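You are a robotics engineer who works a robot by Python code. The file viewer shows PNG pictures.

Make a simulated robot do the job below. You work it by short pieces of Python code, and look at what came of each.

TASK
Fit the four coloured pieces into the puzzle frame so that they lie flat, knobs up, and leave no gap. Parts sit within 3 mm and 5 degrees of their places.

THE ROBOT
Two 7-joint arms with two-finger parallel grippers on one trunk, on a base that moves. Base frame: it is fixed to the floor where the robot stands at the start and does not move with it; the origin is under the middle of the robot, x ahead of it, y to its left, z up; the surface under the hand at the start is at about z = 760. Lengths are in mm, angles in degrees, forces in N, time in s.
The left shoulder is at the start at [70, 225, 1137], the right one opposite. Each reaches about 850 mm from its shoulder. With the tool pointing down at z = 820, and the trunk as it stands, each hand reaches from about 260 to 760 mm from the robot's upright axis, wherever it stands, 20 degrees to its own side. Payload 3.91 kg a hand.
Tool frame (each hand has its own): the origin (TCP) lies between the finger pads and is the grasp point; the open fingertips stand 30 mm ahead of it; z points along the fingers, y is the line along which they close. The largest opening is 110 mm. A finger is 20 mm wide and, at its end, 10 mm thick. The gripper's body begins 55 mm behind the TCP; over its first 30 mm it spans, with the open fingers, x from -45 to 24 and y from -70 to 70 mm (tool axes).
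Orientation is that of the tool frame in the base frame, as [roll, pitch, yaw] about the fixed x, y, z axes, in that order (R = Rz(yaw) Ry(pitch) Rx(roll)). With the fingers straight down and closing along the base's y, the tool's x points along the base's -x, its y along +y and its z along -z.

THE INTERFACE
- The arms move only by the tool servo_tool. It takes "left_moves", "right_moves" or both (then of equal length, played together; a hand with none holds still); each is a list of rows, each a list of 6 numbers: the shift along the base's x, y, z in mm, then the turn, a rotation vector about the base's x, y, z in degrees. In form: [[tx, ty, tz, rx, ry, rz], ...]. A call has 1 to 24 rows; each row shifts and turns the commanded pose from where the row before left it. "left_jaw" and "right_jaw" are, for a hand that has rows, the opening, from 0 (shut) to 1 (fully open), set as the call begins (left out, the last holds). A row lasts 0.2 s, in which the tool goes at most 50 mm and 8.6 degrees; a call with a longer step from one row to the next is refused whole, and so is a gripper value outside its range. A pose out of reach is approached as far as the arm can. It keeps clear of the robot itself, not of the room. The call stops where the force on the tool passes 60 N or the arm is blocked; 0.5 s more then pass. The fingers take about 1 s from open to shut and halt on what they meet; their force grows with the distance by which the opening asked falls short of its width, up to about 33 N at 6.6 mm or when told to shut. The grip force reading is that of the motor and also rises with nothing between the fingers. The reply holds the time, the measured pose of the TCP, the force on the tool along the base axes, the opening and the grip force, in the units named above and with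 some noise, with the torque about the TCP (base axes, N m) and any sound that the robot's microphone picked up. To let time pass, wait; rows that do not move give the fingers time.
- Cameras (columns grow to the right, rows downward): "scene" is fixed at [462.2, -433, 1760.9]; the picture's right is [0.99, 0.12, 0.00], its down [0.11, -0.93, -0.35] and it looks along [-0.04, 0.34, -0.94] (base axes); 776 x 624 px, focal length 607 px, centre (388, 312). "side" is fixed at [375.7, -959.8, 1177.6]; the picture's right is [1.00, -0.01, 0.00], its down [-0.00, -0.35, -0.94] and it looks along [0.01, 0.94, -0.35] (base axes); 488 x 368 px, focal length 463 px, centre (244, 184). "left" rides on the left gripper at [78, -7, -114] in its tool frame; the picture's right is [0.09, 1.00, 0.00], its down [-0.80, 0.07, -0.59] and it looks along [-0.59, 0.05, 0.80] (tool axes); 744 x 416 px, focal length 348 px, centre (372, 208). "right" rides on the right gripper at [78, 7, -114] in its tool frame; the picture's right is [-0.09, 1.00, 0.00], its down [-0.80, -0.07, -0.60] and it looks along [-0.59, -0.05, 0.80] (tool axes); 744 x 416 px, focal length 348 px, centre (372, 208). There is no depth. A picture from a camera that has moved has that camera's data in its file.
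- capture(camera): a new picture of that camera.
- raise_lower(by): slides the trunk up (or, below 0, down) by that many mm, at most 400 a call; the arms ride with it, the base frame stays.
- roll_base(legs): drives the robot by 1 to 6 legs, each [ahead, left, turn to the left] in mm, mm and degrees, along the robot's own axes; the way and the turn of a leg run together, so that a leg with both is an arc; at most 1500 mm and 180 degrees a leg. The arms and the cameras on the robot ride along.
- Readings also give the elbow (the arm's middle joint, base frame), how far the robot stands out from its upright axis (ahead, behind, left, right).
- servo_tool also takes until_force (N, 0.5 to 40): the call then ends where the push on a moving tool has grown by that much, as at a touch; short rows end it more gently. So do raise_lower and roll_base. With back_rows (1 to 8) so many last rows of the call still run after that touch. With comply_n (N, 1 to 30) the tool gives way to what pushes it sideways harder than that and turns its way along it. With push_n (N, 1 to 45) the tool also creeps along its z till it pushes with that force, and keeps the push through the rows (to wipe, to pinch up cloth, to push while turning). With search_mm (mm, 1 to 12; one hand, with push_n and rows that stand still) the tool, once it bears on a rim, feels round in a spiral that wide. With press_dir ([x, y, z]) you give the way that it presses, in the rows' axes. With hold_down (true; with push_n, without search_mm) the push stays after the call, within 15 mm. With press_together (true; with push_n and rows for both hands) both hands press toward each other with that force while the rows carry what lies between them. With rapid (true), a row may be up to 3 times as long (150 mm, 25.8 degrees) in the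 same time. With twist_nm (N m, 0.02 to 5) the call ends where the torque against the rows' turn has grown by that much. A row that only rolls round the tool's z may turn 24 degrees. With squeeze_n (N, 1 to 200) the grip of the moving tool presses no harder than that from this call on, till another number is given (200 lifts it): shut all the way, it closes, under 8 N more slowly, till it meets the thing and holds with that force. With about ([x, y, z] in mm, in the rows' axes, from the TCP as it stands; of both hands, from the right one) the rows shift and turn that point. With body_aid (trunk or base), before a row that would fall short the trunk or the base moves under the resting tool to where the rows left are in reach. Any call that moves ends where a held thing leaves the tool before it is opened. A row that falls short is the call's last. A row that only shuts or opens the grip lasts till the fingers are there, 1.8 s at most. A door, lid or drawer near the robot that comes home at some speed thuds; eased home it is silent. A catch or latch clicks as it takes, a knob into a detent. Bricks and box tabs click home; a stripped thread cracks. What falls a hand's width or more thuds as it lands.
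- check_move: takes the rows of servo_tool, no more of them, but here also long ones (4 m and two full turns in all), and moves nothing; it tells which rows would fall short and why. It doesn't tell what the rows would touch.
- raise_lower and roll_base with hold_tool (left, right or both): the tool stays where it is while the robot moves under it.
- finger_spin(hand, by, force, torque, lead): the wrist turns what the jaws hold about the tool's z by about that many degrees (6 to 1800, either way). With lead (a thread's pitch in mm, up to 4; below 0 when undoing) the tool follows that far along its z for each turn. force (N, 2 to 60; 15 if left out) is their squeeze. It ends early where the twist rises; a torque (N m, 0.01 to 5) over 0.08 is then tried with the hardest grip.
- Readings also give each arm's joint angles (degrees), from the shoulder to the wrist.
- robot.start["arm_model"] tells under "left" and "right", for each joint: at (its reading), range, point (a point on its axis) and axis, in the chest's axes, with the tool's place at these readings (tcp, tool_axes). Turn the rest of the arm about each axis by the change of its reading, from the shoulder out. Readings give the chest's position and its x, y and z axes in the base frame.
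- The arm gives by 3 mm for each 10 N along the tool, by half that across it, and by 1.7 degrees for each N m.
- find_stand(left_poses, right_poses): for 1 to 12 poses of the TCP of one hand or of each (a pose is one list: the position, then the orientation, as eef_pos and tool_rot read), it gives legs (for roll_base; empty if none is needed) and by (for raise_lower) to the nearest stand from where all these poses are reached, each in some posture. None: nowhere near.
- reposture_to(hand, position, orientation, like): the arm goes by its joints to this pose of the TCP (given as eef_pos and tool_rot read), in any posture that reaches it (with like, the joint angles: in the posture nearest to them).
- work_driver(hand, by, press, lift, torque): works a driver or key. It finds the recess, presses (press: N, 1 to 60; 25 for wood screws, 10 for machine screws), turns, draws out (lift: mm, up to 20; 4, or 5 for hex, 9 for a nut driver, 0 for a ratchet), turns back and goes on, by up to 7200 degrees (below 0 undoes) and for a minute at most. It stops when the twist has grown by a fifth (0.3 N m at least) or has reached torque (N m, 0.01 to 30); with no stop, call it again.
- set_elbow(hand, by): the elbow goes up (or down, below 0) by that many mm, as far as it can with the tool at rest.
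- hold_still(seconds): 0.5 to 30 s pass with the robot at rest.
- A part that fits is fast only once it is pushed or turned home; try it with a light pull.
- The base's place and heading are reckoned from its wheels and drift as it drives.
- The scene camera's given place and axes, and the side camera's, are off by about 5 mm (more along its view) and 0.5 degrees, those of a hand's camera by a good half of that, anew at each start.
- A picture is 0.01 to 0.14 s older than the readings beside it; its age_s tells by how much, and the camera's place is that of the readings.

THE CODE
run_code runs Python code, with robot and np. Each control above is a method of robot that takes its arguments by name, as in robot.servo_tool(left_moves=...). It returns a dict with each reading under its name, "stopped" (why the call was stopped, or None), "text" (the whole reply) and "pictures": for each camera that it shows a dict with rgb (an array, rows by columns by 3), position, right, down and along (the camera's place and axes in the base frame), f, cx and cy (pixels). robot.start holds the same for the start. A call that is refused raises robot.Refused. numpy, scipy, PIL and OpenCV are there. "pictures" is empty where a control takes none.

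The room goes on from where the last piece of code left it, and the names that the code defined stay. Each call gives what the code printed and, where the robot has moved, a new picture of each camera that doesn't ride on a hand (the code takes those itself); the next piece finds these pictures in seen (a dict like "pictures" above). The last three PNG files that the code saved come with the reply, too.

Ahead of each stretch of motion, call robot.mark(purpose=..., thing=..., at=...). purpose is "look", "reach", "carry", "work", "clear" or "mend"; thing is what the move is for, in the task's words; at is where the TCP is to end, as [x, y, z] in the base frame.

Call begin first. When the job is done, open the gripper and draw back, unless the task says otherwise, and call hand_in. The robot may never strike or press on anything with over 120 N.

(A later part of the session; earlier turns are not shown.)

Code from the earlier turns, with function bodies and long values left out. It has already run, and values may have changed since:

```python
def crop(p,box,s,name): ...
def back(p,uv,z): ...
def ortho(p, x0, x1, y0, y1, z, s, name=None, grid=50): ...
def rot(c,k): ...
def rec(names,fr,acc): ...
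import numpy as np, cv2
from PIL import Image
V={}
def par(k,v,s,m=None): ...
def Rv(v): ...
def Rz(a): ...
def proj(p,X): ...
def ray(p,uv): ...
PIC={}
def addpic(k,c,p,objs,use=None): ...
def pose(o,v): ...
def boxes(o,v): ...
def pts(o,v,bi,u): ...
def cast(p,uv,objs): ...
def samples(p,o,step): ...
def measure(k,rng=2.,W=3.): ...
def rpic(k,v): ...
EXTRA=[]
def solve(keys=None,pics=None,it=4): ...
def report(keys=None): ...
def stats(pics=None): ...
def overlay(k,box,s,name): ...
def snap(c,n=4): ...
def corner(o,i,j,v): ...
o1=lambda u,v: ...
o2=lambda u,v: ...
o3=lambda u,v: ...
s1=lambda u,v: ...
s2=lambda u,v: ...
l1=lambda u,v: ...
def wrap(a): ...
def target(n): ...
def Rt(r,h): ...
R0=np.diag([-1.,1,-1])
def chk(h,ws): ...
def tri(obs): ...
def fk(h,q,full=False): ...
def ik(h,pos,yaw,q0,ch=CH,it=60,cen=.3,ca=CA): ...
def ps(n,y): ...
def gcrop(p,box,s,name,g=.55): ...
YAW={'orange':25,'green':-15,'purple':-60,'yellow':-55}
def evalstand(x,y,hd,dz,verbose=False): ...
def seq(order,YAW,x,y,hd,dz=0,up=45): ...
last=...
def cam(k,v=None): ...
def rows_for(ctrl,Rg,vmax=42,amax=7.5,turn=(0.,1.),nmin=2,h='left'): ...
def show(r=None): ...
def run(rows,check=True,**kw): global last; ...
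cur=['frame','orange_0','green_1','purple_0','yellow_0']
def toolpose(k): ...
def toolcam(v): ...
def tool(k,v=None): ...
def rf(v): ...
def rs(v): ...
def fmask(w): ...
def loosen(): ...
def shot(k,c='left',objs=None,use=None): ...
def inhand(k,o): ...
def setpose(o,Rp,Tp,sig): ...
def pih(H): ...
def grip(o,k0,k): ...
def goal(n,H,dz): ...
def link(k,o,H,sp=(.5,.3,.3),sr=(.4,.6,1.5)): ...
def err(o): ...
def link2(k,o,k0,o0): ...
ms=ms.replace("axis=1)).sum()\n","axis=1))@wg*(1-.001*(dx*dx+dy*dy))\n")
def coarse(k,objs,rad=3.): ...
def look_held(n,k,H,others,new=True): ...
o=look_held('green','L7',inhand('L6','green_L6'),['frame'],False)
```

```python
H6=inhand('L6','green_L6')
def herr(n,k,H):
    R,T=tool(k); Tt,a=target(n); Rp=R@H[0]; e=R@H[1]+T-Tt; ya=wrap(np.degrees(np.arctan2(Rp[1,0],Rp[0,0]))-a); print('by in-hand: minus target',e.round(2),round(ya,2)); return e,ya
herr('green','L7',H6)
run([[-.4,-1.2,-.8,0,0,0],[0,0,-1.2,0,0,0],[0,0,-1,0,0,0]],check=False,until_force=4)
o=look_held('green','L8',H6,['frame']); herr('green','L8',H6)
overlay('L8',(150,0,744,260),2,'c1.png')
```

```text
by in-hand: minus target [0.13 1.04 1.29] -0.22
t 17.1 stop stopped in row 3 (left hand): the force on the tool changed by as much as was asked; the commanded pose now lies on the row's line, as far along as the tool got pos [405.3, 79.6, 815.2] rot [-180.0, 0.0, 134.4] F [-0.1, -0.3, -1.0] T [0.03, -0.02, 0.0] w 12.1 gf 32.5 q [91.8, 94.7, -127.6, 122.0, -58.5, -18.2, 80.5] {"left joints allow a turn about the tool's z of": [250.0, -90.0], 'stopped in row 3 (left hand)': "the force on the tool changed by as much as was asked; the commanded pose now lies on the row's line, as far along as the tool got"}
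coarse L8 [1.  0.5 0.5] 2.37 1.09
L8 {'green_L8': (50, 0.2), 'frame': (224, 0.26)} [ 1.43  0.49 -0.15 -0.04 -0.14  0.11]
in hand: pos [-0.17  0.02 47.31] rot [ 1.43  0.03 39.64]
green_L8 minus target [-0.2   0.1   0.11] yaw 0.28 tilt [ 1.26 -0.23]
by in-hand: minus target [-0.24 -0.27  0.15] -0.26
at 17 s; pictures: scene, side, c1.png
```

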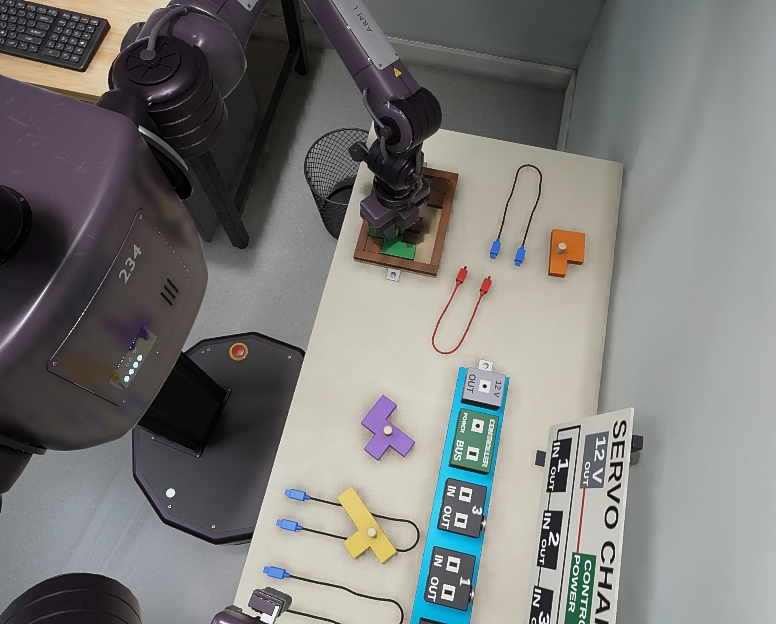

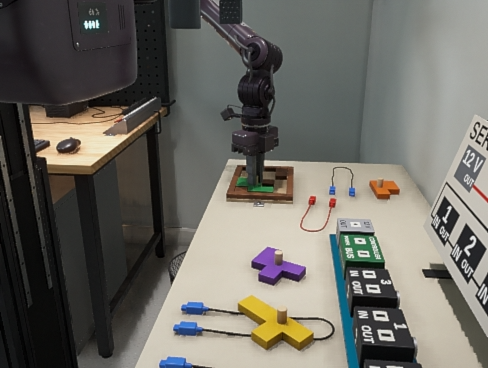

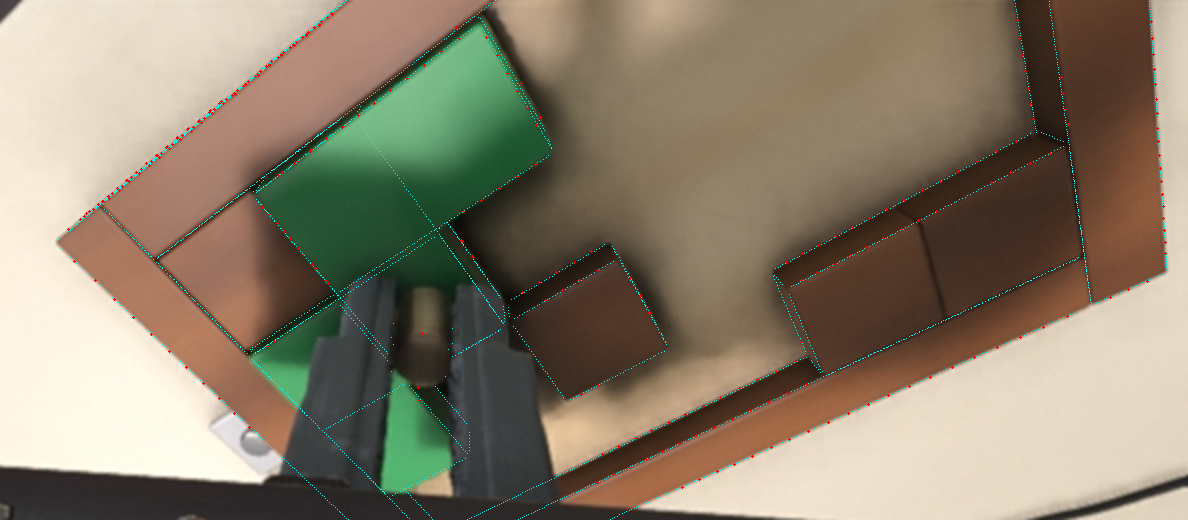

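```python
def release(n,up=32):
    p=np.array(last['left_eef_pos'])
    robot.mark(purpose='clear',thing=n+' piece',at=[float(p[0]),float(p[1]),float(p[2]+up)])
    run([[0]*6]*3+[[0,0,up*f,0,0,0] for f in(.35,.65)],check=False,left_jaw=.33)
def look_placed(n,k,others):
    o=n+'_in'; T,a=target(n); setpose(o,Rz(a),T,[2,2,.3,2,.2,.2])
    shot(k,use=[o]+others); coarse(k,others+[o])
    for rng in(2.5,1.5,1.2):
        measure(k,rng); solve([o,'n_'+k],[k],it=5)
    stats([k]); err(o); last['left_eef_pos']=list(tool(k)[1])
def look_piece(o,k,others=[]):
    shot(k,use=[o]+others); coarse(k,[o]+others,4)
    for rng in(2.5,1.5,1.2):
        measure(k,rng); solve(['n_'+k],[k],it=5)
    stats([k]); print('knob minus tcp',pose(o,V)[1]+[0,0,V['t'][0]+33.5]-tool(k)[1])
release('green'); look_placed('green','L9',['frame']); overlay('L9',(150,0,744,260),2,'c1.png')
g=V['yellow_0']; p=np.array(last['left_eef_pos']); Tg=np.array([g[0],g[1],840])
rows,X=rows_for([p+[0,-10,35],Tg+[0,0,55],Tg],Rz(YAW['yellow'])@R0,vmax=46); print(X.round())
robot.mark(purpose='reach',thing='yellow piece',at=[float(g[0]),float(g[1]),806])
run(rows); look_piece('yellow_0','L10'); overlay('L10',(100,0,644,280),2,'c2.png'); Image.fromarray(PIC['L10']['p']['rgb']).save('c3.png')
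```

```text
t 19.0 stop None pos [405.5, 76.9, 846.5] rot [-180.0, 0.1, 134.4] F [0.1, -0.1, -0.4] T [-0.01, 0.01, 0.02] w 36.4 gf 0.1 q [93.8, 98.3, -122.5, 125.8, -66.3, -16.8, 82.4] {"left joints allow a turn about the tool's z of": [250.0, -90.0]}
coarse L9 [0.  0.5 1. ] 2.29 1.34
L9 {'green_in': (80, 0.47), 'frame': (204, 0.1)} [ 0.4   0.33 -1.18  0.01 -0.02 -0.03]
green_in minus target [-0.41  0.31  0.57] yaw -0.27 tilt [0.12 0.28]
[[ 405.   79.  847.]
 [ 406.   69.  854.]
 [ 407.   45.  861.]
 [ 408.    9.  866.]
 [ 410.  -35.  871.]
 [ 412.  -79.  874.]
 [ 414. -123.  876.]
 [ 416. -167.  877.]
 [ 418. -211.  877.]
 [ 420. -255.  876.]
 [ 422. -299.  874.]
 [ 424. -343.  870.]
 [ 426. -382.  864.]
 [ 427. -409.  857.]
 [ 428. -426.  848.]
 [ 428. -430.  840.]]
t 23.1 stop None pos [428.7, -426.1, 840.5] rot [179.9, -0.2, 125.3] F [-0.1, -0.3, 0.6] T [0.01, -0.03, 0.02] w 36.4 gf 0.1 q [84.9, -7.4, -109.8, 75.3, -70.3, -0.2, 132.9] {"left joints allow a turn about the tool's z of": [150.0, -40.0]}
coarse L10 [-1.   0.5 -1. ] 2.14 1.29
L10 {'yellow_0': (57, 0.19)} [-0.25 -1.22  0.74  0.05 -0.07  0.04]
knob minus tcp [ -1.82  -3.28 -32.66]
at 23 s; pictures: scene, side, c1.png, c2.png, c3.png
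```

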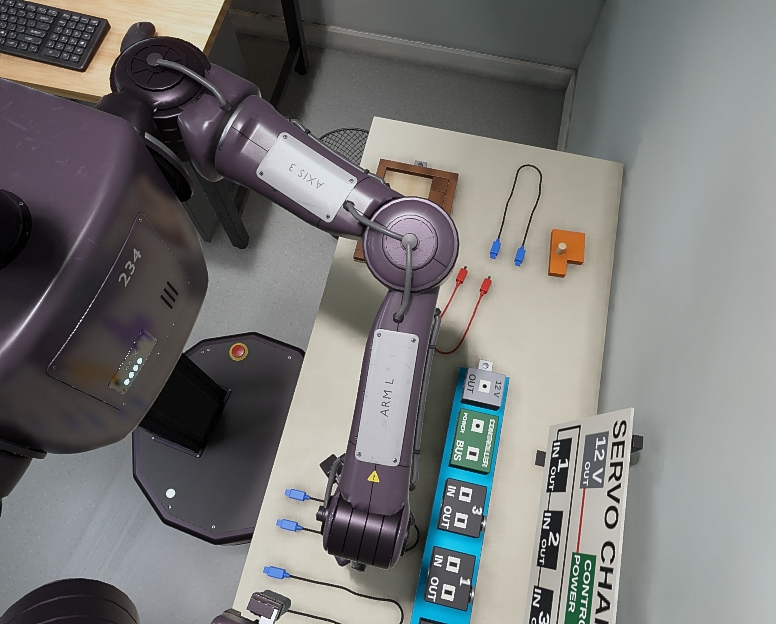

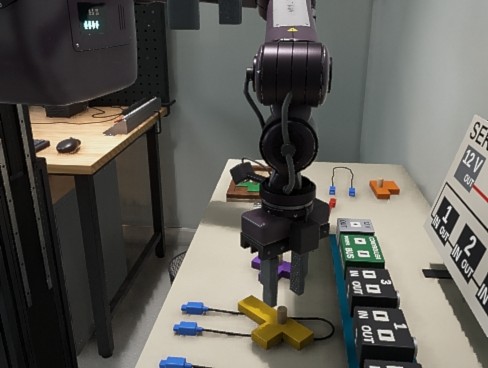

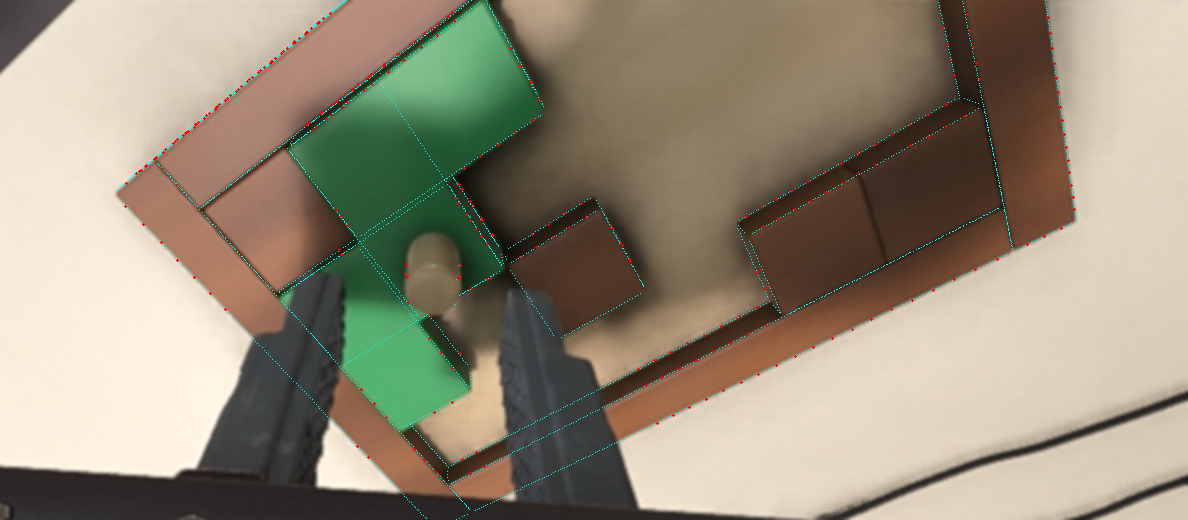

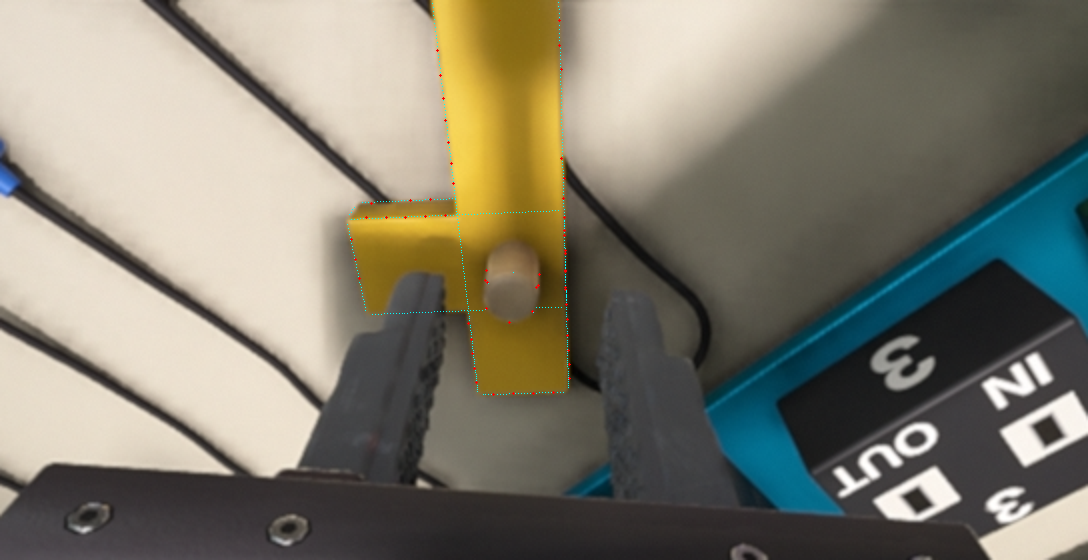

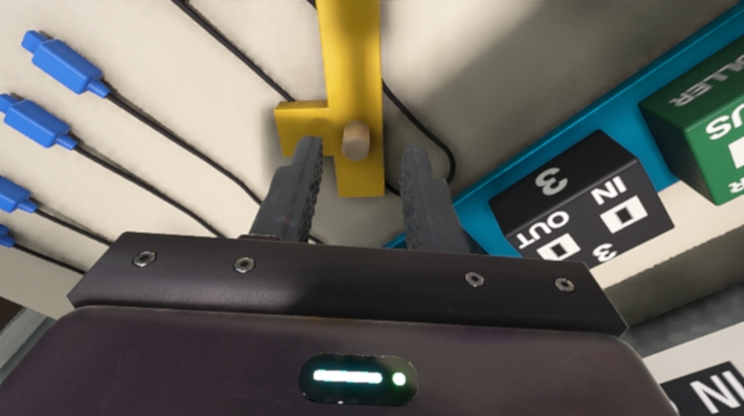

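```python
def down(o,k0,k,yaw):
    d=pose(o,V)[1]+[0,0,V['t'][0]+34.5]-tool(k0)[1]
    run([[d[0]*a,d[1]*a,d[2]*b,0,0,0] for a,b in((.6,.3),(.4,.42),(0,.28))]); look_piece(o,k)
def grip(o,k0,k):
    d=pose(o,V)[1]+[0,0,V['t'][0]+33.5]-tool(k0)[1]; assert np.abs(d).max()<4.5 and len(PIC[k0]['meas'][o]['s'])>25
    run([[*d,0,0,0]]+[[0]*6]*3,check=False,left_jaw=0)
    o2=o.split('_')[0]+'_'+k; setpose(o2,*pose(o,V),[3,3,.2,3,.2,.2])
    shot(k,use=[o2]); coarse(k,[o2])
    for rng in(2.5,1.5,1.2):
        measure(k,rng); solve([o2,'n_'+k],[k])
    stats([k]); report([o,o2]); H=inhand(k,o2); pih(H); overlay(k,(180,0,560,260),3,'c1.png'); return H
down('yellow_0','L10','L11',-55)
H=grip('yellow_0','L11','L12')
```

```text
t 24.2 stop None pos [426.4, -433.3, 807.6] rot [179.8, -0.3, 125.3] F [-0.3, 0.0, -0.3] T [0.0, 0.03, 0.02] w 36.4 gf 0.1 q [81.7, -10.3, -113.5, 70.4, -66.8, -0.6, 131.6] {"left joints allow a turn about the tool's z of": [120.0, -50.0]}
coarse L11 [ 0.5  0.5 -1.5] 1.94 1.1
L11 {'yellow_0': (37, 0.16)} [ 0.52 -0.46  1.55  0.04 -0.01  0.02]
knob minus tcp [ 2.4   1.45 -0.14]
t 25.0 stop None pos [429.4, -432.0, 807.6] rot [179.8, -0.3, 125.3] F [0.5, -0.3, -0.6] T [-0.02, -0.01, 0.04] w 12.7 gf 32.6 q [81.8, -10.0, -113.5, 70.2, -66.7, -0.4, 131.2] {'left_mean force': [0.16, -0.11, 0.15], 'right_mean force': [-0.15, 0.25, 0.0], "left joints allow a turn about the tool's z of": [120.0, -50.0]}
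coarse L12 [-0.5  0.  -0.5] 2.09 1.25
L12 {'yellow_L12': (35, 0.15)} [-0.04 -0.27  0.34  0.01 -0.01 -0.  ]
yellow_0 [428.25, -429.77, 0.38, -47.12, 0.09, 0.03] +- [0.88, 0.85, 0.24, 0.14, 0.22, 0.24]
yellow_L12 [428.77, -429.63, 0.41, -46.69, 0.11, 0.02] +- [0.9, 0.91, 0.2, 0.15, 0.18, 0.18]
in hand: pos [ 1.11  0.09 46.89] rot [-0.04 -0.19  8.07]
at 25 s; pictures: scene, side, c1.png
```

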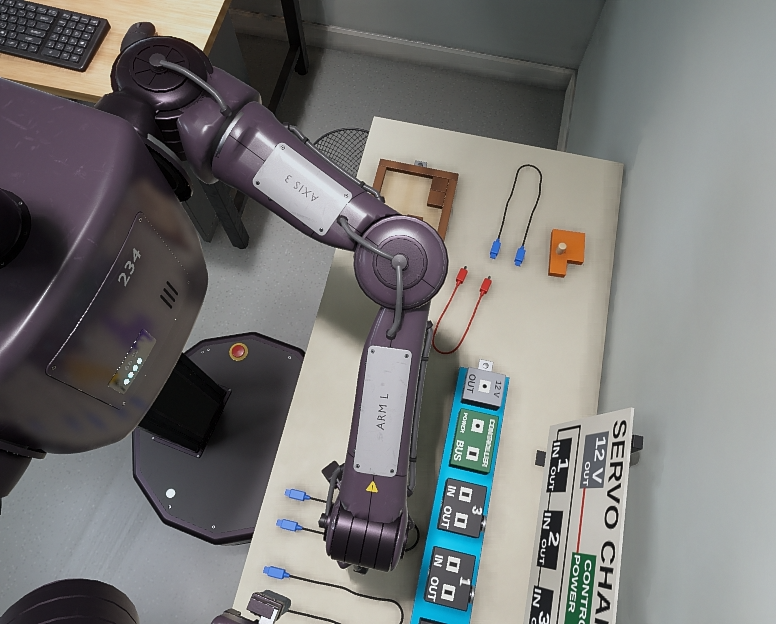

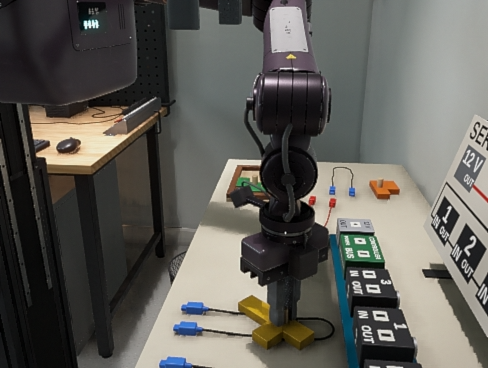

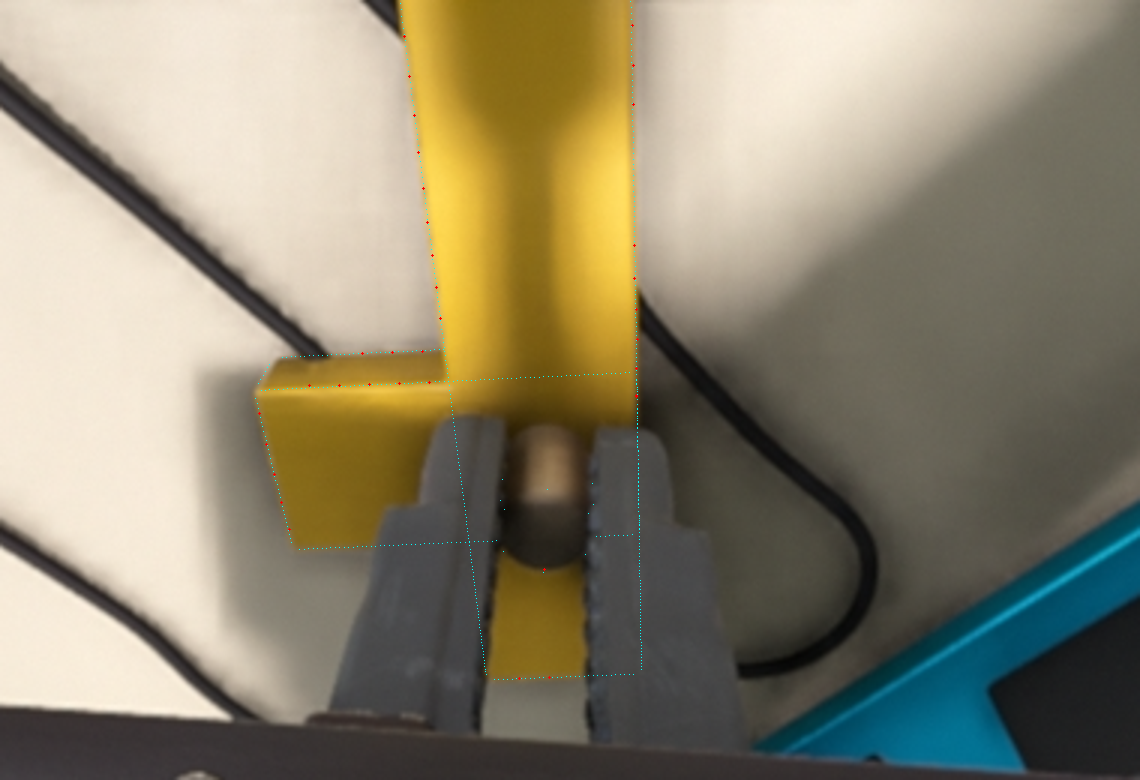

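```python
robot.mark(purpose='carry',thing='yellow piece',at=[float(x) for x in goal('yellow',H,0)[0]])
run([[0,0,z,0,0,0] for z in(8,17,15)])
p=robot.capture(camera='left')['pictures']['left']; Image.fromarray(p['rgb']).save('c1.png')
crop(robot.capture(camera='side')['pictures']['side'],(160,240,360,368),5,'c2.png')
```

```text
t 26.1 stop None pos [430.7, -432.0, 847.5] rot [179.8, -0.3, 125.3] F [-1.1, 0.4, -0.8] T [0.0, 0.01, -0.01] w 12.7 gf 32.9 q [85.6, -8.2, -109.5, 74.6, -70.9, 0.7, 133.0] {"left joints allow a turn about the tool's z of": [150.0, -40.0]}
at 26 s; pictures: scene, side, c1.png, c2.png
```

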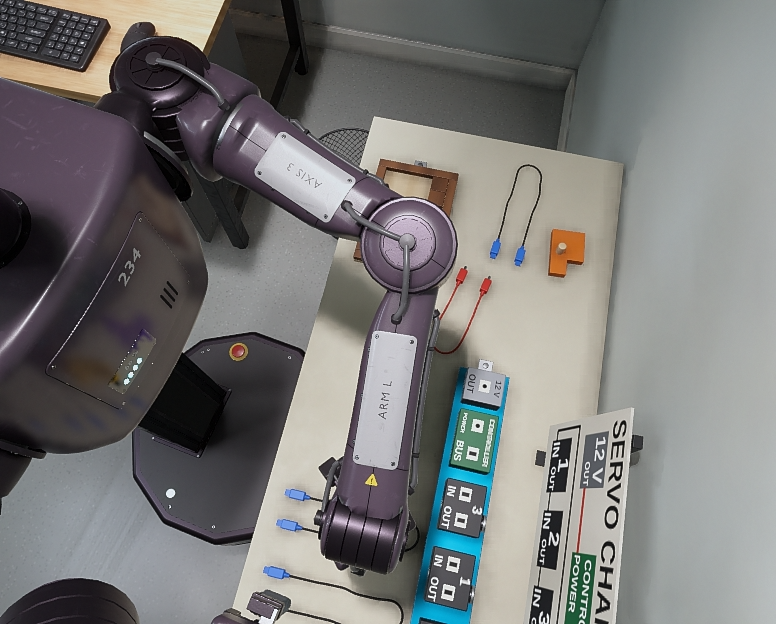

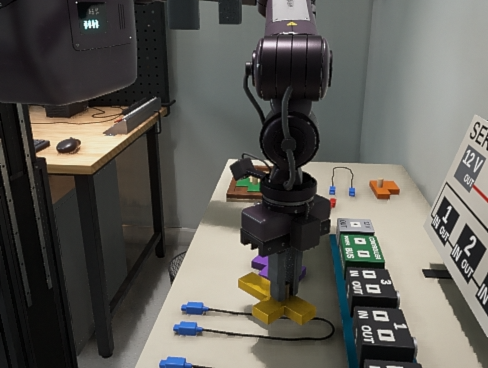

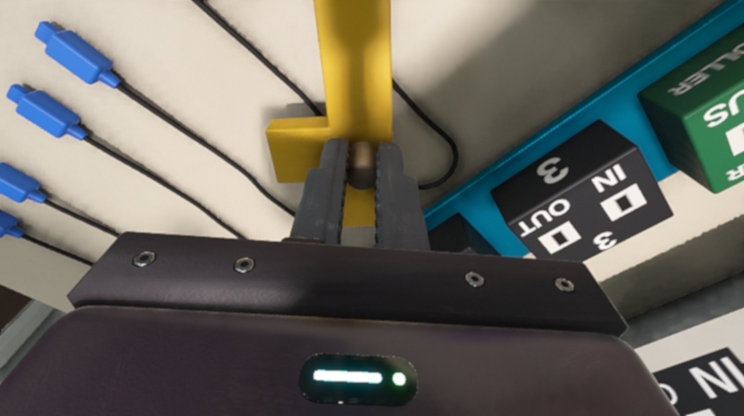

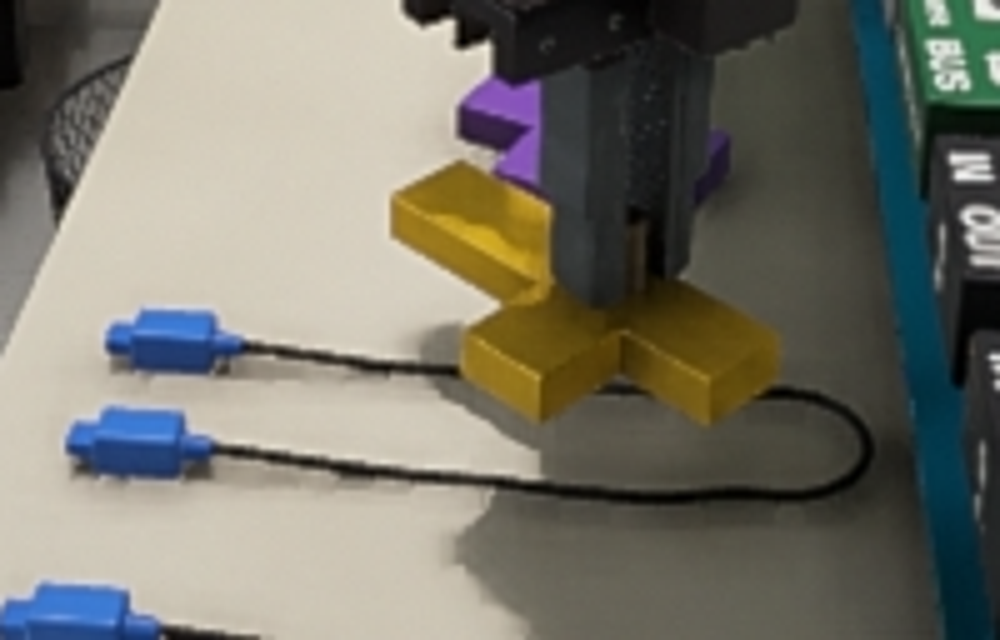

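```python
Tg,Rg=goal('yellow',H,21); p=np.array(last['left_eef_pos'])
rows,X=rows_for([p+[0,10,35],Tg+[0,0,70],Tg],Rg,vmax=45,turn=(.05,.8)); print(X.round())
run(rows); print(last['chest position'])
o=look_held('yellow','L13',H,['frame','green_in']); herr('yellow','L13',H)
overlay('L13',(100,0,644,280),3,'c1.png')
```

```text
[[ 431. -432.  848.]
 [ 431. -422.  855.]
 [ 433. -399.  862.]
 [ 435. -363.  868.]
 [ 438. -319.  873.]
 [ 441. -275.  877.]
 [ 444. -231.  879.]
 [ 447. -187.  881.]
 [ 450. -143.  881.]
 [ 453.  -98.  880.]
 [ 456.  -54.  877.]
 [ 459.  -10.  872.]
 [ 462.   28.  865.]
 [ 464.   55.  856.]
 [ 465.   69.  844.]
 [ 465.   72.  835.]]
t 30.1 stop None pos [465.4, 73.4, 836.2] rot [-179.5, 0.4, 75.6] F [0.3, -0.7, -0.8] T [-0.02, 0.03, 0.03] w 12.7 gf 33.0 q [97.0, 86.5, -125.5, 114.7, -63.6, -10.7, 25.0] {"left joints allow a turn about the tool's z of": [190.0, -140.0]}
[53.4, -231.7, 1236.8]
coarse L13 [-0.5  0.   1. ] 2.22 1.27
L13 {'yellow_L13': (31, 0.19), 'frame': (94, 0.17), 'green_in': (67, 0.41)} [-0.66  0.5  -1.52 -0.14  0.11  0.13]
in hand: pos [ 1.25 -0.17 46.79] rot [ 0.2  -0.29  8.01]
yellow_L13 minus target [-0.31  1.9  22.2 ] yaw -0.12 tilt [-0.79  0.12]
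by in-hand: minus target [-0.09  1.7  22.1 ] -0.06
at 30 s; pictures: scene, side, c1.png
```

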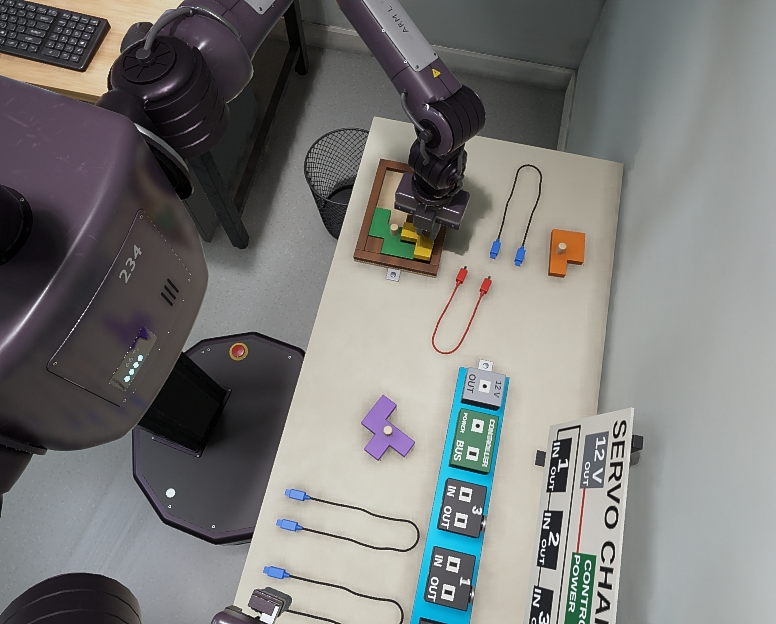

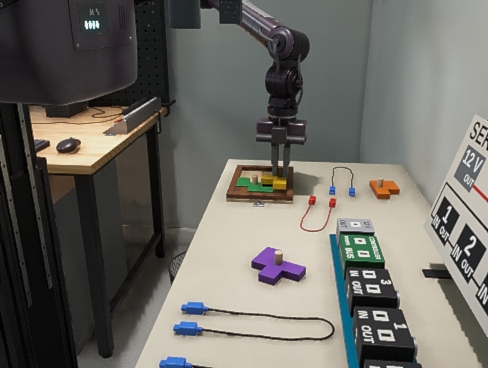

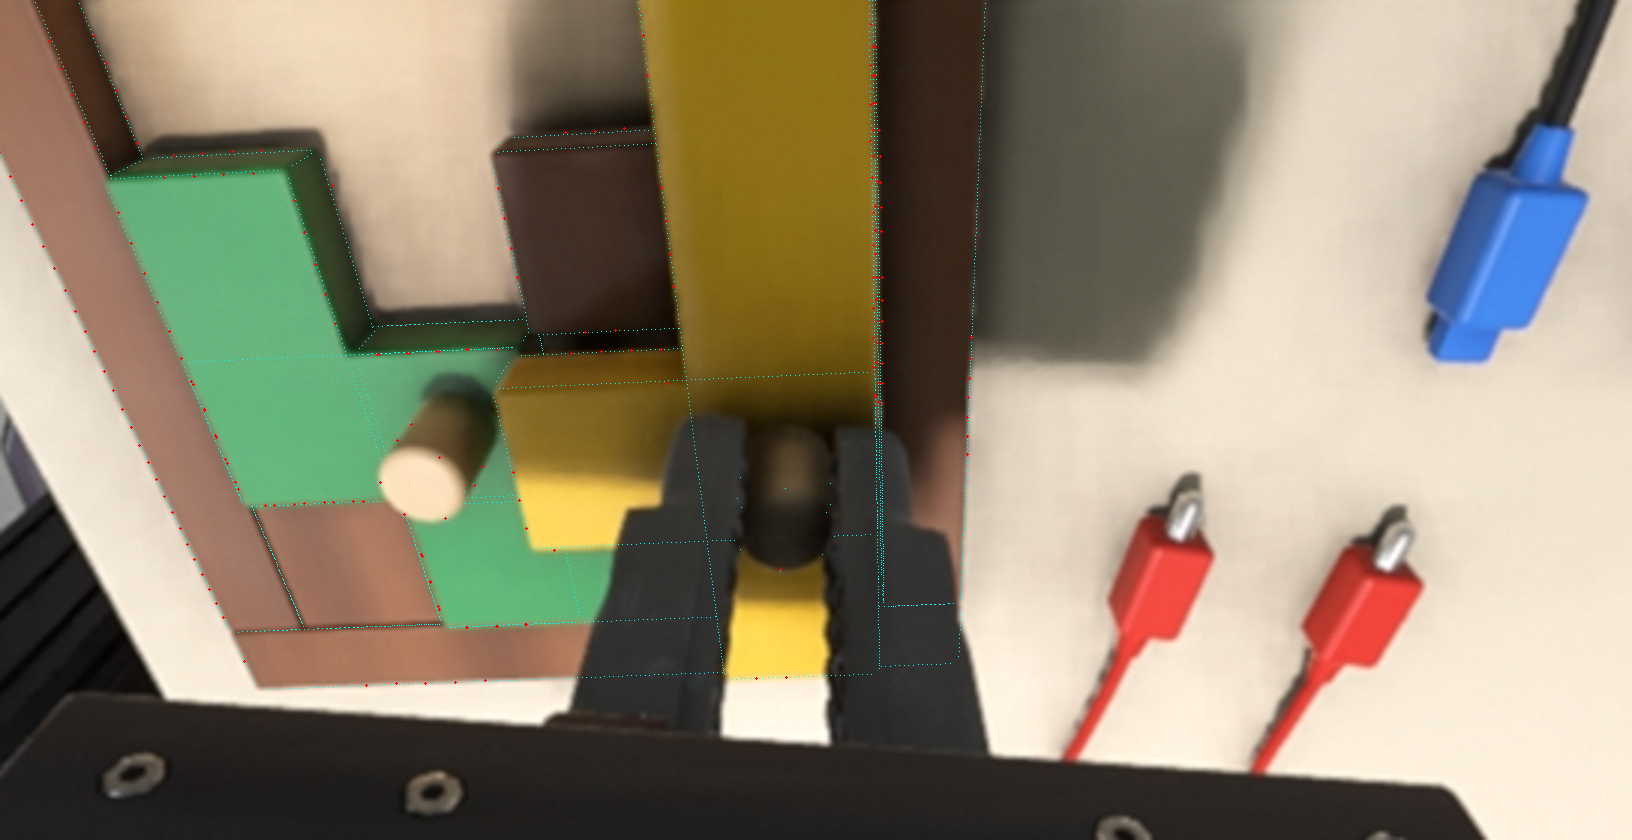

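```python
def state(n,k,H):
    o=n+'_'+k; R,T=tool(k); Tt,a=target(n); Rp=R@H[0]
    e=(R@H[1]+T+pose(o,V)[1])/2-Tt; ya=(wrap(np.degrees(np.arctan2(Rp[1,0],Rp[0,0]))-a)+wrap(V[o][3]-a))/2
    tl=np.degrees(np.cross([0,0,1],Rp[:,2]))[:2]; print('state',e.round(2),round(ya,2),tl.round(2)); return e,ya,tl
def to_rim(n,k,H,dz,aim=(0,0)):
    e,ya,tl=state(n,k,H); w=-np.r_[tl,ya]; d=np.r_[aim,dz]-e-np.cross(np.radians(w),[0,0,-H[1][2]])
    run([[d[0]*a,d[1]*a,d[2]*b,*(w*a)] for a,b in((.7,.55),(.3,.45))],check=False); print('cmd',d,w)
to_rim('yellow','L13',H,14.8,(.2,-.2))
o=look_held('yellow','L14',H,['frame','green_in']); state('yellow','L14',H)
overlay('L14',(100,0,544,260),3,'c1.png')
```

```text
state [-0.2   1.8  22.15] -0.09 [-0.67  0.35]
t 30.8 stop None pos [465.7, 69.9, 830.5] rot [-179.7, -0.2, 75.5] F [0.1, 0.4, 0.5] T [-0.03, -0.01, -0.02] w 12.7 gf 32.9 q [96.0, 85.2, -126.0, 114.6, -62.2, -11.7, 25.8] {"left joints allow a turn about the tool's z of": [200.0, -140.0]}
cmd [ 0.12 -2.54 -7.35] [ 0.67 -0.35  0.09]
coarse L14 [-0.5  0.   1. ] 2.22 1.26
L14 {'yellow_L14': (32, 0.11), 'frame': (96, 0.24), 'green_in': (69, 0.41)} [-0.94  0.02 -0.97 -0.1   0.1  -0.05]
in hand: pos [ 1.19 -0.17 46.96] rot [ 0.37 -0.17  8.  ]
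yellow_L14 minus target [-0.52 -1.11 15.32] yaw -0.11 tilt [-0.2  -0.22]
state [-0.41 -1.18 15.36] -0.07 [-0.18  0.19]
at 31 s; pictures: scene, side, c1.png
```

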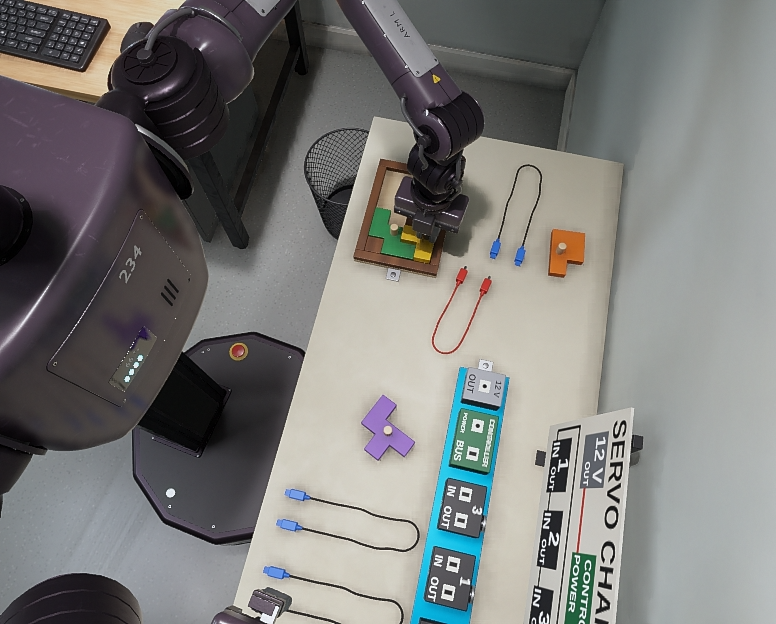

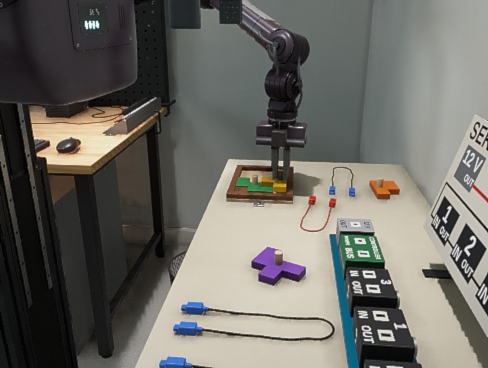

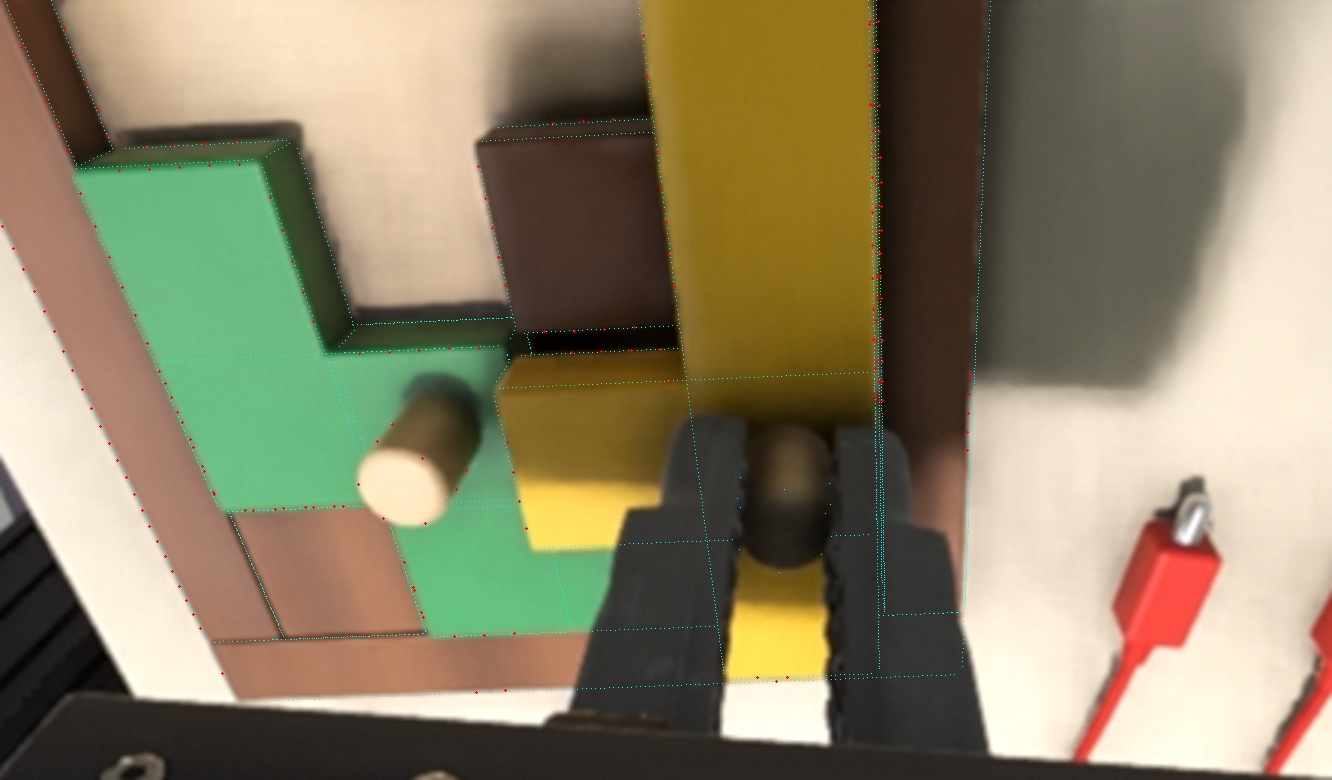

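```python
def insert(dx,dy,dyaw=0):
    run([[dx,dy,-.6,0,0,dyaw]]+[[0,0,-z,0,0,0] for z in(1.5,2.5,3,3.5,3,2,1.5,1.2)],check=False,until_force=4)
insert(.6,.85,.05)
o=look_held('yellow','L15',H,['frame','green_in']); state('yellow','L15',H)
overlay('L15',(100,0,544,260),3,'c1.png')
```

```text
t 32.0 stop stopped in row 4 (left hand): the force on the tool changed by as much as was asked; the commanded pose now lies on the row's line, as far along as the tool got pos [466.4, 69.8, 827.4] rot [-179.9, -0.4, 75.7] F [0.3, 0.1, -0.5] T [0.01, 0.01, -0.05] w 12.7 gf 32.9 q [95.4, 85.0, -126.0, 114.3, -61.6, -12.1, 25.8] {"left joints allow a turn about the tool's z of": [200.0, -140.0], 'stopped in row 4 (left hand)': "the force on the tool changed by as much as was asked; the commanded pose now lies on the row's line, as far along as the tool got"}
coarse L15 [-0.5  0.5  0.5] 2.05 1.25
L15 {'yellow_L15': (39, 0.35), 'frame': (57, 0.13), 'green_in': (61, 0.54)} [-1.27 -0.14 -1.7  -0.04  0.22  0.18]
in hand: pos [ 1.45  0.25 45.95] rot [-0.19  0.74  8.19]
yellow_L15 minus target [ 1.38  0.85 14.26] yaw 0.11 tilt [ 0.95 -0.31]
state [ 1.27  0.7  13.79] 0.05 [ 0.01 -0.36]
at 32 s; pictures: scene, side, c1.png
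```

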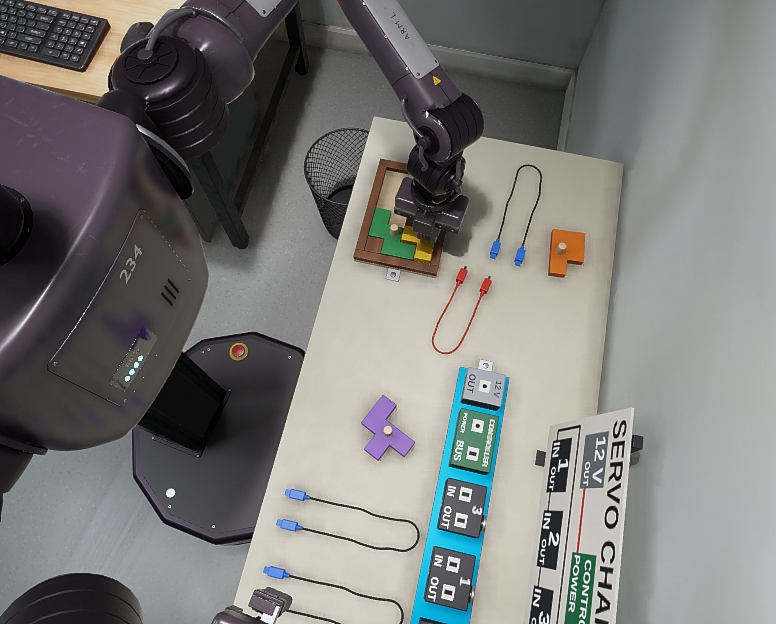

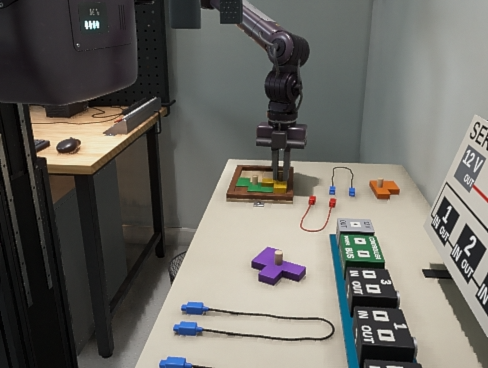

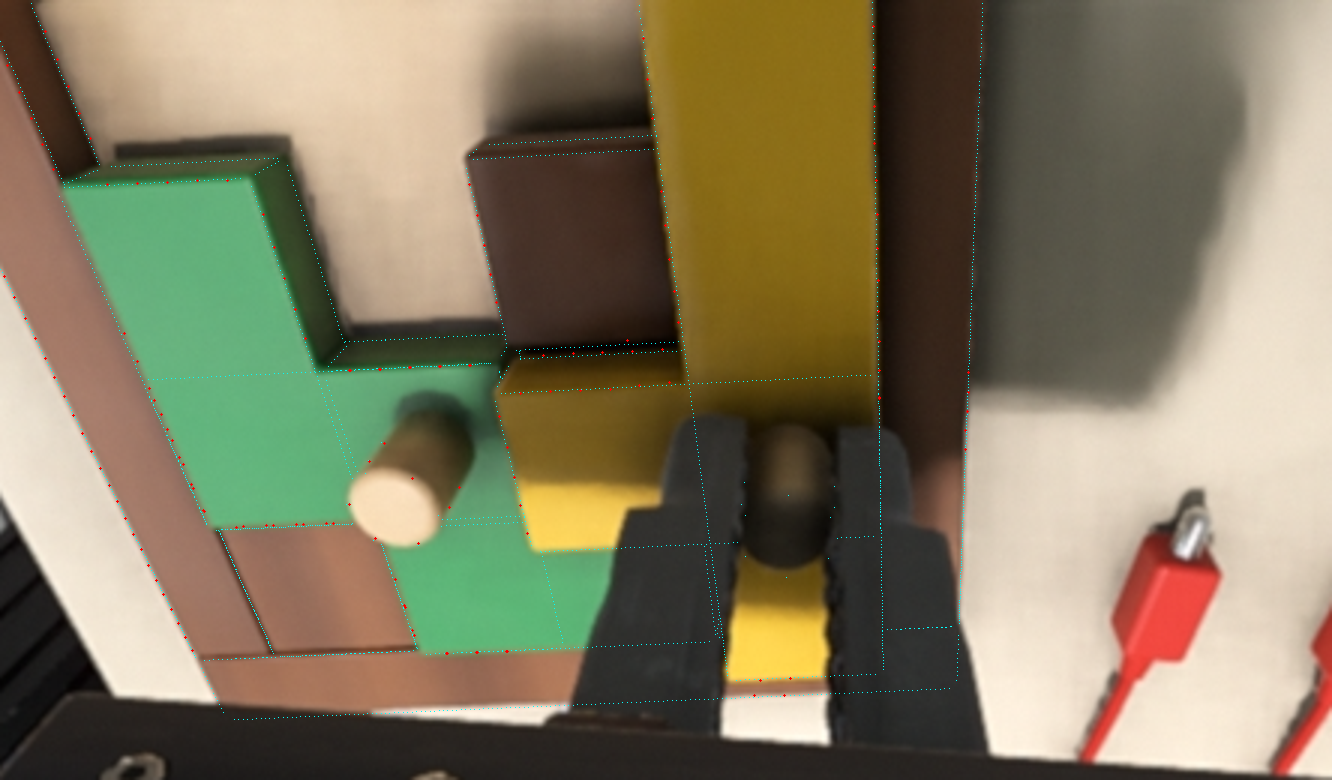

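```python
print(last['text'])
EXTRA[:]=[e for e in EXTRA if not any(x in e[1] for x in('n_L7','n_L8','n_L15'))]
for k in('L7','L8'): PIC[k]['use']=['frame']; PIC[k]['meas'].pop('green_'+k,None)
EXTRA.append(link('L15','yellow_L15',inhand('L14','yellow_L14'),(.2,.1,.15),(.1,.3,.3)))
shot('S15','scene',use=['yellow_L15','green_in']); shot('D15','side',use=['yellow_L15','green_in'])
for rng in(2.5,2,1.5):
    for k in('L9','L13','L14','L15'): measure(k,rng)
    for k in('S15','D15'): measure(k,1.2)
    solve(it=3)
stats(['L9','L13','L14','L15','S15','D15']); report(['zt','c','g','t','fr','cam_left','frame']); err('green_in')
for k in('L13','L14','L15'): pih(inhand(k,'yellow_'+k)); err('yellow_'+k); print(tool(k)[1])
overlay('L15',(100,0,480,260),4,'c1.png'); overlay('D15',(215,150,305,215),12,'c2.png'); gcrop(PIC['S15']['p'],(355,200,455,290),11,'c3.png',.8)
```

```text
clock: 32.0
left_eef_pos: [466.4, 69.8, 827.4]
left_tool_rot: [-179.9, -0.4, 75.7]
left_wrist_force: [0.3, 0.1, -0.5]
left_torque: [0.01, 0.01, -0.05]
left_width: 12.7
left_grip_force: 32.9
left_joint angles: [95.4, 85.0, -126.0, 114.3, -61.6, -12.1, 25.8]
left_elbow: [286.8, 249.9, 1230.5]
right_eef_pos: [348.4, -558.8, 1191.8]
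right_tool_rot: [-180.0, -0.1, 166.1]
right_wrist_force: [-0.9, -0.1, -1.2]
right_torque: [-0.01, -0.04, -0.02]
right_width: 109.9
right_grip_force: 0.1
right_joint angles: [-7.8, 137.7, 36.0, 123.1, -75.1, 50.1, 149.5]
right_elbow: [62.5, -664.8, 1464.0]
left joints allow a turn about the tool's z of: [200.0, -140.0]
trunk travel left (down, up): [-732.0, 208.0]
robot x, y, heading: [51.6, -233.2, -14.0]
stands out: [422.0, 265.0, 591.0, 495.0]
chest position: [53.5, -231.6, 1236.7]
chest axes: [[0.9702, -0.2422, -0.0027], [0.2422, 0.9702, -0.0009], [0.0029, 0.0002, 1.0]]
stopped in row 4 (left hand): the force on the tool changed by as much as was asked; the commanded pose now lies on the row's line, as far along as the tool got
L9 {'green_in': (80, 0.41), 'frame': (203, 0.17)} [-0.45  0.55 -0.5   0.06  0.11  0.01]
L13 {'yellow_L13': (32, 0.18), 'frame': (96, 0.22), 'green_in': (70, 0.19)} [ 0.11  0.83 -0.18 -0.07 -0.06  0.03]
L14 {'yellow_L14': (35, 0.12), 'frame': (95, 0.11), 'green_in': (73, 0.14)} [-0.29 -0.1   0.24 -0.14 -0.03 -0.23]
L15 {'yellow_L15': (38, 0.59), 'frame': (59, 0.1), 'green_in': (69, 0.31)} [-0.64  0.03 -0.24 -0.03  0.07  0.01]
S15 {'yellow_L15': (27, 0.54), 'green_in': (36, 0.26)} 0
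D15 {'yellow_L15': (7, 0.24), 'green_in': (21, 0.07)} 0
zt [758.91] +- [0.31]
c [29.92] +- [0.04]
g [0.63] +- [0.02]
t [13.33] +- [0.05]
fr [0.78, 15.56, 7.82, 10.64, 0.2, -0.3] +- [0.04, 0.03, 0.16, 0.04, 0.02, 0.05]
cam_left [3.99, 0.54, -2.25, 0.16, 0.26, -0.14] +- [0.17, 0.19, 0.29, 0.05, 0.05, 0.06]
frame [425.85, 122.23, -0.01, -6.35, -0.02, -0.02] +- [0.33, 0.34, 0.05, 0.07, 0.04, 0.04]
green_in minus target [-0.13  0.    0.38] yaw -0.1 tilt [ 0.39 -0.2 ]
in hand: pos [ 1.32 -0.27 47.04] rot [ 0.29 -0.2   8.09]
yellow_L13 minus target [-0.29  1.57 21.68] yaw -0.08 tilt [-0.61  0.2 ]
[465.51  73.21 835.47]
in hand: pos [ 1.18 -0.32 47.29] rot [ 0.43 -0.03  7.98]
yellow_L14 minus target [-0.58 -1.35 14.7 ] yaw -0.06 tilt [-0.08 -0.08]
[465.2   70.09 828.74]
in hand: pos [ 1.   -0.01 46.78] rot [0.39 0.37 7.9 ]
yellow_L15 minus target [ 1.01  0.   13.02] yaw -0.14 tilt [ 0.57 -0.63]
[466.08  71.5  826.54]
at 32 s; pictures: c1.png, c2.png, c3.png
```

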